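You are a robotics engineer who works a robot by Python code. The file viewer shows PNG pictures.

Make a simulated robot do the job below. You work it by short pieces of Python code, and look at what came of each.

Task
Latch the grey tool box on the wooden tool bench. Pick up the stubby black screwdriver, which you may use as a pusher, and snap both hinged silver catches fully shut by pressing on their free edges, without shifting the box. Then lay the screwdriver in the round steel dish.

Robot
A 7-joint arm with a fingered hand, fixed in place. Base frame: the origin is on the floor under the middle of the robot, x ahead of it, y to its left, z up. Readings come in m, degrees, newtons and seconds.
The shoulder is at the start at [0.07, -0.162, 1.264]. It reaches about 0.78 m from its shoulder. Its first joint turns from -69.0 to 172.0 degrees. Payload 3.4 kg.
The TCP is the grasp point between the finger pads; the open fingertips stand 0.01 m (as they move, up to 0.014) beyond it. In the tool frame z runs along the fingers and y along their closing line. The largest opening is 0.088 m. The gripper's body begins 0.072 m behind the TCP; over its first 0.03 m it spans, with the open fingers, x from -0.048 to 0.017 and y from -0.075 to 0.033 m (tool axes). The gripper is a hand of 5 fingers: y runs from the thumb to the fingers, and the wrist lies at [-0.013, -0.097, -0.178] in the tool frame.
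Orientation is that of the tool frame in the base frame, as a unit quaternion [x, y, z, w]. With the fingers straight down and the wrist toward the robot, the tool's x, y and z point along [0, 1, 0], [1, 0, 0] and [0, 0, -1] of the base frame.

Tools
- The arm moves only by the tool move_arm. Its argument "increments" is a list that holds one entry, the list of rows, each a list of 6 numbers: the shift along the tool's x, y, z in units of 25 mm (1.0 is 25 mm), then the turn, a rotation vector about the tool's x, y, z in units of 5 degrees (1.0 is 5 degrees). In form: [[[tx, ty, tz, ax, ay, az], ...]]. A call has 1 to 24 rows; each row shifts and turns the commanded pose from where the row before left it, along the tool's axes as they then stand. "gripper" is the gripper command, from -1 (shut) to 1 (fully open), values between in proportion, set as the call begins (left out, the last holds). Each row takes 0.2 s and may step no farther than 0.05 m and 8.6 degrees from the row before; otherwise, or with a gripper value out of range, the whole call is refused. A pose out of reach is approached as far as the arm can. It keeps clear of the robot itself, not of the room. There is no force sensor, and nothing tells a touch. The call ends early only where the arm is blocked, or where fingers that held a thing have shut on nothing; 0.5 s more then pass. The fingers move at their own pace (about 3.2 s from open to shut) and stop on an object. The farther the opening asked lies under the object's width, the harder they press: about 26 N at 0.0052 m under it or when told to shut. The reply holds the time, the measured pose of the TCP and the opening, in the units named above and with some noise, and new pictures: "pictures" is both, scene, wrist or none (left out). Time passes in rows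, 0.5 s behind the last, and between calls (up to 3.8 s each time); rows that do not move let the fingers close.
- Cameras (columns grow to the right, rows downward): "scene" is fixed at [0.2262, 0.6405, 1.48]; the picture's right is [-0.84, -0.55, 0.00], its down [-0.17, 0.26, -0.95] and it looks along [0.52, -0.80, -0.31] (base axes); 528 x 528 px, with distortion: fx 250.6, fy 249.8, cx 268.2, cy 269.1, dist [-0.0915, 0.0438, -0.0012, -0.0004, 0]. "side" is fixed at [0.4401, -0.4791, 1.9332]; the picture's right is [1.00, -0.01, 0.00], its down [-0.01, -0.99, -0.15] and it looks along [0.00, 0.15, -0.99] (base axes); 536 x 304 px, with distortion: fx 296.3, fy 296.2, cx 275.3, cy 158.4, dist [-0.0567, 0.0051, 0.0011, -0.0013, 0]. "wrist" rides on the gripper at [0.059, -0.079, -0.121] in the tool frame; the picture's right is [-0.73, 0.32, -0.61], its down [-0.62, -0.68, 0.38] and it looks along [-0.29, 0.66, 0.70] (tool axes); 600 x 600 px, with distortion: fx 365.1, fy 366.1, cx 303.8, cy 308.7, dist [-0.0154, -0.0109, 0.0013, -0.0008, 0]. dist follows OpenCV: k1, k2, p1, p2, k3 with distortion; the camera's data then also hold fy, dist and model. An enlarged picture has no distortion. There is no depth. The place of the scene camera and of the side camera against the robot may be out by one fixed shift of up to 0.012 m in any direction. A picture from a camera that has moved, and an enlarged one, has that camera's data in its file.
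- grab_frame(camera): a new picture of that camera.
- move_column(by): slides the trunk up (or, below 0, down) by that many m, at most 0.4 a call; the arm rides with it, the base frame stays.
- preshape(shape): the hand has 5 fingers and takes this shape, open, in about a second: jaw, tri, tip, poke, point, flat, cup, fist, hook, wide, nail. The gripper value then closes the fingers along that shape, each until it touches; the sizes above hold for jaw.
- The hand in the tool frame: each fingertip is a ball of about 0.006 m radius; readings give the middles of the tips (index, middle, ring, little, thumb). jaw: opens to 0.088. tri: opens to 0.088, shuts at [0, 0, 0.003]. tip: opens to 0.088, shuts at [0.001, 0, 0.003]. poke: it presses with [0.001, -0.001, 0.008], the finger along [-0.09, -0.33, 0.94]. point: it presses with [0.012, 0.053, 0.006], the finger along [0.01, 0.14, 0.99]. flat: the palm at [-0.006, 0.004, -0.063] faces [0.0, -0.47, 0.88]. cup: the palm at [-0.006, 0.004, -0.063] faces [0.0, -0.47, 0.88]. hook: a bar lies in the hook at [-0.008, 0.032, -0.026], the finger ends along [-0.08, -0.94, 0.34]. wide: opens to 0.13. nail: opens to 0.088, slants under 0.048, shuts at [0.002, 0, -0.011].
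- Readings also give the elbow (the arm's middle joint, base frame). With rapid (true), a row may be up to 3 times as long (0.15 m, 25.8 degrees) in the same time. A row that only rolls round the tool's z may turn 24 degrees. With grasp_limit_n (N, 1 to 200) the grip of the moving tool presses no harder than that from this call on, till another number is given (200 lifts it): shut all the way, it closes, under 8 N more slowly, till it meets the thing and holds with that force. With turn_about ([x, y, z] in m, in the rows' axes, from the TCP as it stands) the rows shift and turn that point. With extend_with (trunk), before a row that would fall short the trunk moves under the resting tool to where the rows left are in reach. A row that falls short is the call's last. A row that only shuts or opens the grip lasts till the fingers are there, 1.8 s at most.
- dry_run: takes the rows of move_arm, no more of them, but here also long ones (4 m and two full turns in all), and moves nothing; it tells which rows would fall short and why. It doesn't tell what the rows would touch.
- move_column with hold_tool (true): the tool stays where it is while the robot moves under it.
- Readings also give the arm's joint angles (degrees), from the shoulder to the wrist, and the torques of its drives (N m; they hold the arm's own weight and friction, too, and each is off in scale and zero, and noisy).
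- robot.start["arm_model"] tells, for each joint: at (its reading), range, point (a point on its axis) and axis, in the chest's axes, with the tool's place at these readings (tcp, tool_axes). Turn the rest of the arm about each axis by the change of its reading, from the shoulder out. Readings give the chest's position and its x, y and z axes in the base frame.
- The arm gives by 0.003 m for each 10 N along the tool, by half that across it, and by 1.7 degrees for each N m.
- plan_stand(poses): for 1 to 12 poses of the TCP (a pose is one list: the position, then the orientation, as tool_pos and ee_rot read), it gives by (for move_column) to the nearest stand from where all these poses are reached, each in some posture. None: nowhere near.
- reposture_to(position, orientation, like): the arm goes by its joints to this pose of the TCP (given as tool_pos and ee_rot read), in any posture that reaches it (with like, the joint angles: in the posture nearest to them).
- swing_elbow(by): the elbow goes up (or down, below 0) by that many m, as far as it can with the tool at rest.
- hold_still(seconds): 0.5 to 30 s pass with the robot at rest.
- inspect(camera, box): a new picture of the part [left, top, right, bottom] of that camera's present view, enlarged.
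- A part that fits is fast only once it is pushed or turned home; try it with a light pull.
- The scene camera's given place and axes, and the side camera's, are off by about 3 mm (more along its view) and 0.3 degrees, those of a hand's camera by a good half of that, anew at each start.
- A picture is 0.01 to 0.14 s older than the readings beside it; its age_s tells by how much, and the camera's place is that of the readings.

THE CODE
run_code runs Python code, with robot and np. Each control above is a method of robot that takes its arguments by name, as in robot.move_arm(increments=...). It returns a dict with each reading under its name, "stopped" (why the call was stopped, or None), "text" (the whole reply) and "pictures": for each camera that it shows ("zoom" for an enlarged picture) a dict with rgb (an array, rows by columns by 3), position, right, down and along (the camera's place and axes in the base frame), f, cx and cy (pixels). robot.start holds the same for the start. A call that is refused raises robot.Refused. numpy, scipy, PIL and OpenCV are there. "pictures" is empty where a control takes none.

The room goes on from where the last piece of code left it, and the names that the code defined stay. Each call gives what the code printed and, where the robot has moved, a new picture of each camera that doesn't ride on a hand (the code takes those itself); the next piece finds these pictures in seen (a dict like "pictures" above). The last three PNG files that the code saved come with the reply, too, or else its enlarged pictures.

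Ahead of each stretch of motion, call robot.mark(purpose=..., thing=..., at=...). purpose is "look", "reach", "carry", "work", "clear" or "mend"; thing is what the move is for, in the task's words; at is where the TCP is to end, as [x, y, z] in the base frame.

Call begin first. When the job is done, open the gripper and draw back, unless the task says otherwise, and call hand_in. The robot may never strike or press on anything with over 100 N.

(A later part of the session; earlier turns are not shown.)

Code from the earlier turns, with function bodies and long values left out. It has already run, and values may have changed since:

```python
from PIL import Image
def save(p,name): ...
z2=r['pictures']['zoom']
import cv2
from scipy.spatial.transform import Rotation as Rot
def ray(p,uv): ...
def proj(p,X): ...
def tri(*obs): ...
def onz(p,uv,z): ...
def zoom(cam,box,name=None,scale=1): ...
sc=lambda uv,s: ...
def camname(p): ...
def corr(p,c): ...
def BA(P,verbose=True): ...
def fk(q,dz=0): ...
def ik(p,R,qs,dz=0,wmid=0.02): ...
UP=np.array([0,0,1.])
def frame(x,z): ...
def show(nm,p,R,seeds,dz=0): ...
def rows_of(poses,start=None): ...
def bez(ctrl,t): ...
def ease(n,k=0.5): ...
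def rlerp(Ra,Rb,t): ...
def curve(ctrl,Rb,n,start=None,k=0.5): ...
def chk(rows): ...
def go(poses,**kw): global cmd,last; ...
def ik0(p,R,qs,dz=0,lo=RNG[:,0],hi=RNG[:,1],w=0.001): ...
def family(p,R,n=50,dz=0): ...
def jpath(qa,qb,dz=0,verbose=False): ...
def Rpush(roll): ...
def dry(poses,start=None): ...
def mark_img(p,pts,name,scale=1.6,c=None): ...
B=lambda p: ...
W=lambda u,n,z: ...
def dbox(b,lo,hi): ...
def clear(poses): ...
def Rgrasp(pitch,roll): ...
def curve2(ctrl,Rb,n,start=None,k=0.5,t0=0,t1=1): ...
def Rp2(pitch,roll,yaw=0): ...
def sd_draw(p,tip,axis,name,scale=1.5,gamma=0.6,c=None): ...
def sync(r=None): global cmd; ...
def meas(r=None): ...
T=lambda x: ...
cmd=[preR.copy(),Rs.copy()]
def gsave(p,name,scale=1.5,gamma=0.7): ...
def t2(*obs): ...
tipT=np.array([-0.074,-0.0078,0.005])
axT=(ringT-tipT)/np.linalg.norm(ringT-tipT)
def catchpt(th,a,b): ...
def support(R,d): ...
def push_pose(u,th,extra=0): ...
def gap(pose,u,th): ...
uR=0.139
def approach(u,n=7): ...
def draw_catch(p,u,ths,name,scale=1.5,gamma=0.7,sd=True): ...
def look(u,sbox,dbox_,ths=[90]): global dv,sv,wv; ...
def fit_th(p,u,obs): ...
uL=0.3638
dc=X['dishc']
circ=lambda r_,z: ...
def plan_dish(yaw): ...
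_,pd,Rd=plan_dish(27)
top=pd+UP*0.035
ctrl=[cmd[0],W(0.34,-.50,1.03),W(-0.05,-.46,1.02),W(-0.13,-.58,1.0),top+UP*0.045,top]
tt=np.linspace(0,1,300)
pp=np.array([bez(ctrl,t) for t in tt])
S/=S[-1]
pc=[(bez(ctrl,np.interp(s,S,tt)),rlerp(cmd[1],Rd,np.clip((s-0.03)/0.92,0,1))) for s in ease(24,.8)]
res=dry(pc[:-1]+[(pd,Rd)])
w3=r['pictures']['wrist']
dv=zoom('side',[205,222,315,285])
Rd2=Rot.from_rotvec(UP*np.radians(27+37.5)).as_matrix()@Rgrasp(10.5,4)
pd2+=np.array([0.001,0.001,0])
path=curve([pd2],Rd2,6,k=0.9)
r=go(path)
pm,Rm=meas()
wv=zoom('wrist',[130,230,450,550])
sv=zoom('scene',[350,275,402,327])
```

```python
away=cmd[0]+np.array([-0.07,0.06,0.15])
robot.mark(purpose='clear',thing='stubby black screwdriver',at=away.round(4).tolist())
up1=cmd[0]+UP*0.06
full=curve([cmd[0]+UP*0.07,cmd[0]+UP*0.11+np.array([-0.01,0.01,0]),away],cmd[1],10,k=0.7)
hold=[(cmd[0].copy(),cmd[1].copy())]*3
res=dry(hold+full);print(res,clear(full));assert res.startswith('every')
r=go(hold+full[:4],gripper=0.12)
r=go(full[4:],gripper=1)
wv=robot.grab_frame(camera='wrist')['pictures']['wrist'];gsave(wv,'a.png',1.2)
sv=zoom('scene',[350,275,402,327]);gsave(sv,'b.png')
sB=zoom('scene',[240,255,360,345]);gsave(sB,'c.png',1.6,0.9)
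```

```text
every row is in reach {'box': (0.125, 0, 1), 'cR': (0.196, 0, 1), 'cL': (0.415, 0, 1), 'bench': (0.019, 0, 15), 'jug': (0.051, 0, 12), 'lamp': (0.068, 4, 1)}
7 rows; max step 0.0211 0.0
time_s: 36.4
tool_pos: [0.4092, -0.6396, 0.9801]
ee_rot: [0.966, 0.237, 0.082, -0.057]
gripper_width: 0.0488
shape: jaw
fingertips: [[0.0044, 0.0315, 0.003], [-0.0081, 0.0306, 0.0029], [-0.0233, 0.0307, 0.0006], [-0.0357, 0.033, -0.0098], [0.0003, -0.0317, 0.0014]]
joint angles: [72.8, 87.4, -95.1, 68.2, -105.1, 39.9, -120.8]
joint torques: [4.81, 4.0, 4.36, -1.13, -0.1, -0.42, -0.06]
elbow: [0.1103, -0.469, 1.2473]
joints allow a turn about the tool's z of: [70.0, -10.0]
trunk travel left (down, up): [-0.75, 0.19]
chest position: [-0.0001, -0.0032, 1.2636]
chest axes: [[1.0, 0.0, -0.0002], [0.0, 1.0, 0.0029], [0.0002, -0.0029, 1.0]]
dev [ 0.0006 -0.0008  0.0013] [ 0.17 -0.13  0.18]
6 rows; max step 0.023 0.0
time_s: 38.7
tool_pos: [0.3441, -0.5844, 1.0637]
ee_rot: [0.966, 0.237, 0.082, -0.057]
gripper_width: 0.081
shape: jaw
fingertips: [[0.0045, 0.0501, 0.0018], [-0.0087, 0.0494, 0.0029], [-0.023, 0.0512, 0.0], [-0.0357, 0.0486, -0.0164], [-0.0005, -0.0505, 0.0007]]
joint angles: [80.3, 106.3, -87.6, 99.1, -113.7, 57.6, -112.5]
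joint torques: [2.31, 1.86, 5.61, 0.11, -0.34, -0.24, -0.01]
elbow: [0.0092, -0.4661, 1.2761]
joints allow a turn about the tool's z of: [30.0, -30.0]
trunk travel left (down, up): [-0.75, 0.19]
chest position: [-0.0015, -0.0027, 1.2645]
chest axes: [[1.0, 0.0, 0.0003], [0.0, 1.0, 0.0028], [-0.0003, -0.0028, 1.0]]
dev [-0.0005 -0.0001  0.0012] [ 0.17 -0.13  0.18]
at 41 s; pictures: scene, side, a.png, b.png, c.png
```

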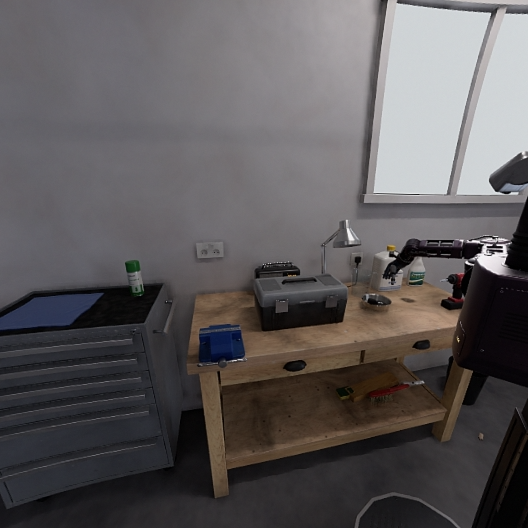

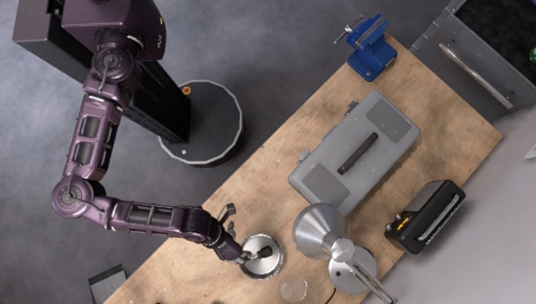

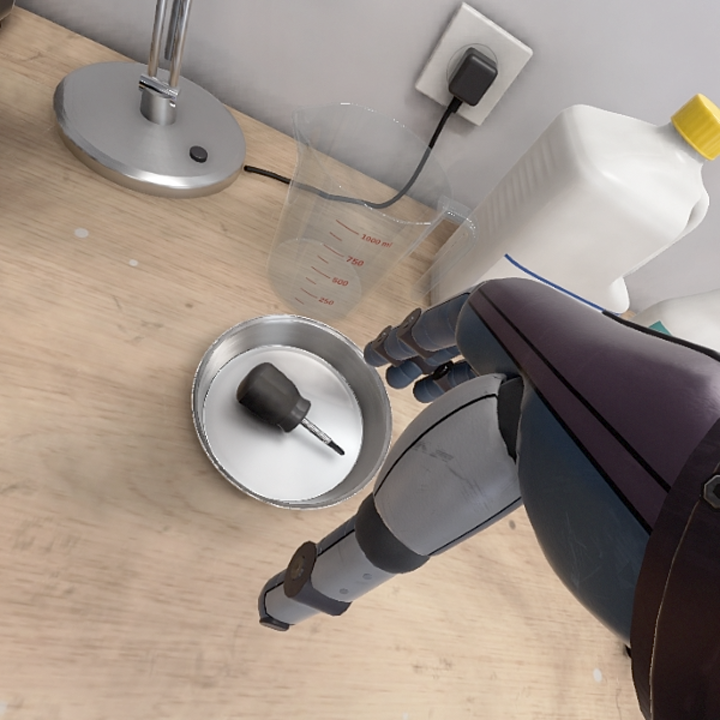

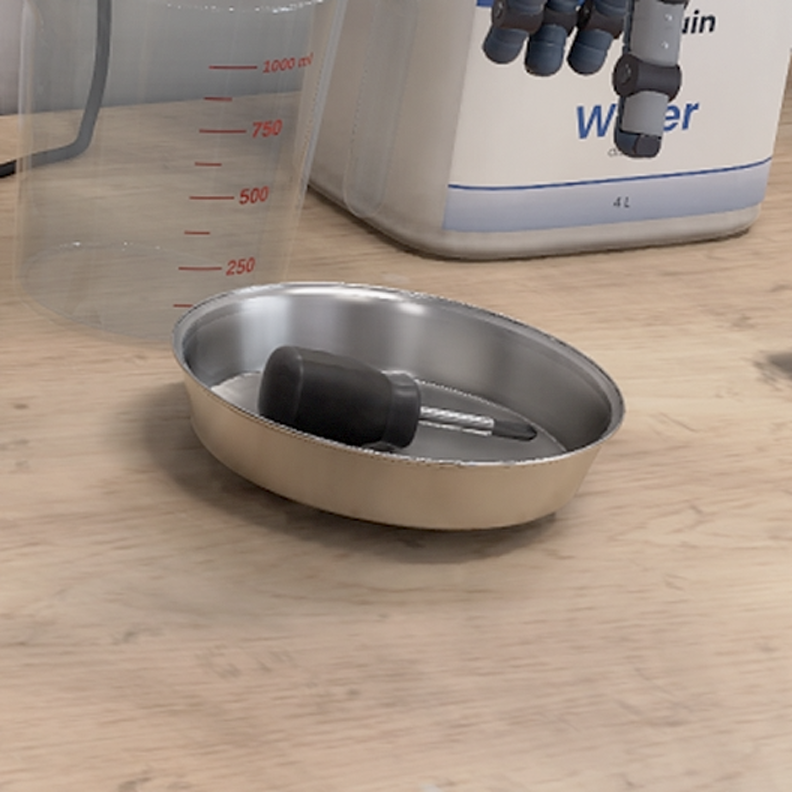

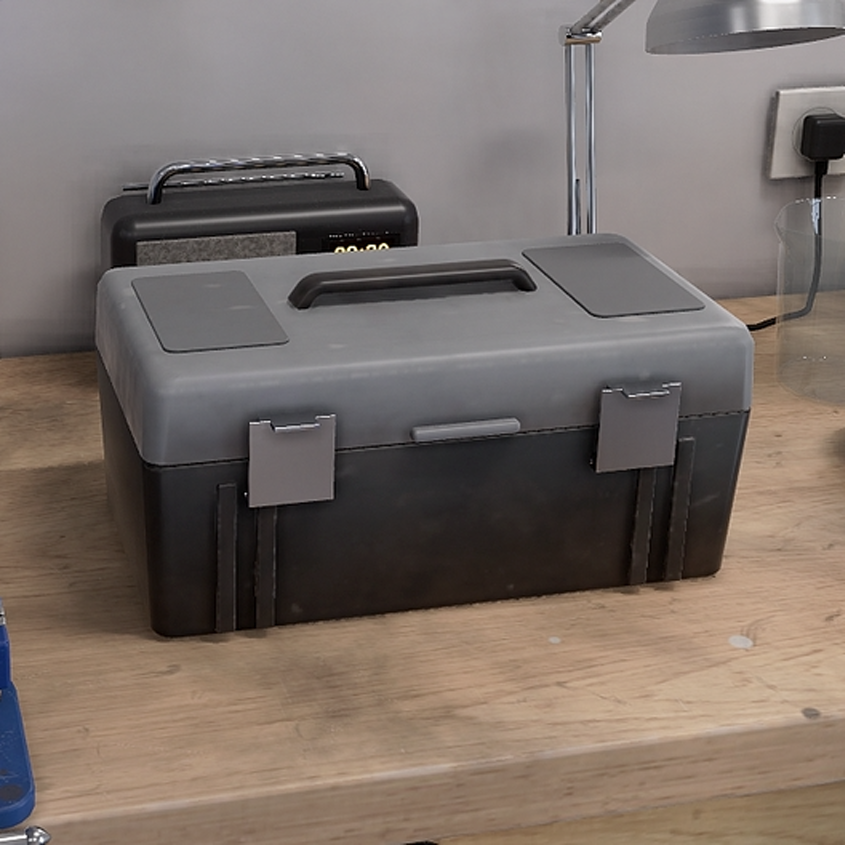

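```python
e2=zoom('side',[270,80,430,220])
g=lambda p:cv2.cvtColor(p['rgb'],cv2.COLOR_RGB2GRAY).astype(np.float32)
for nm,(a,b,c,d_) in {'far end':(30,150,295,430),'near end':(175,265,150,290)}.items():
    s,_=cv2.phaseCorrelate(g(z2)[a:b,c:d_].copy(),g(e2)[a:b,c:d_].copy(),cv2.createHanningWindow((d_-c,b-a),cv2.CV_32F));print(nm,'shift mm',np.array(s)*0.9/z2['f']*1000)
draw_catch(zoom('side',[315,88,385,128]),uL,[90],'a.png');draw_catch(zoom('side',[265,135,335,175]),uR,[90],'b.png')
Image.fromarray(np.vstack([z2['rgb'],e2['rgb']])).save('c.png')
```

```text
far end shift mm [0.6696 0.0358]
near end shift mm [-0.0627 -0.0182]
at 44 s; pictures: a.png, b.png, c.png
```

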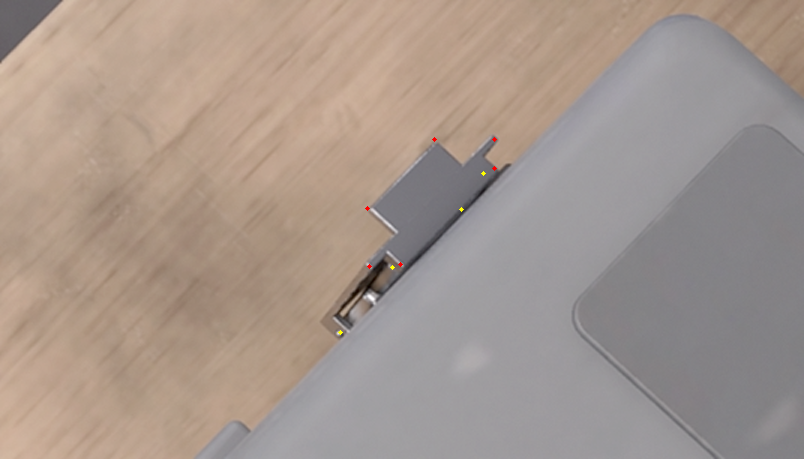

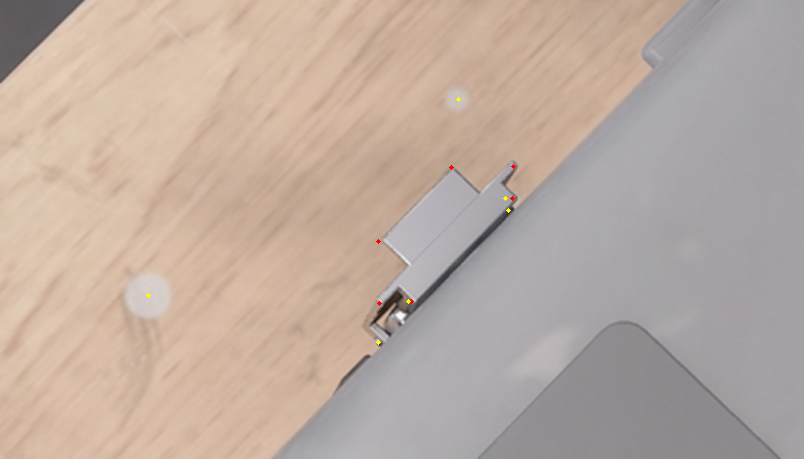

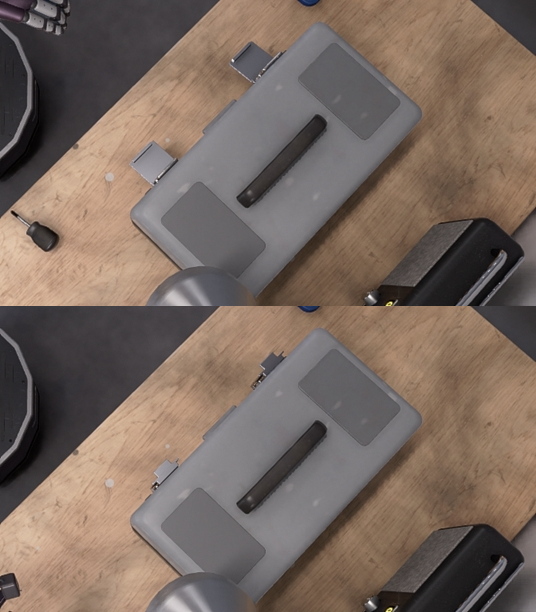

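Request:
hand_in()

```text
Handed in.
```

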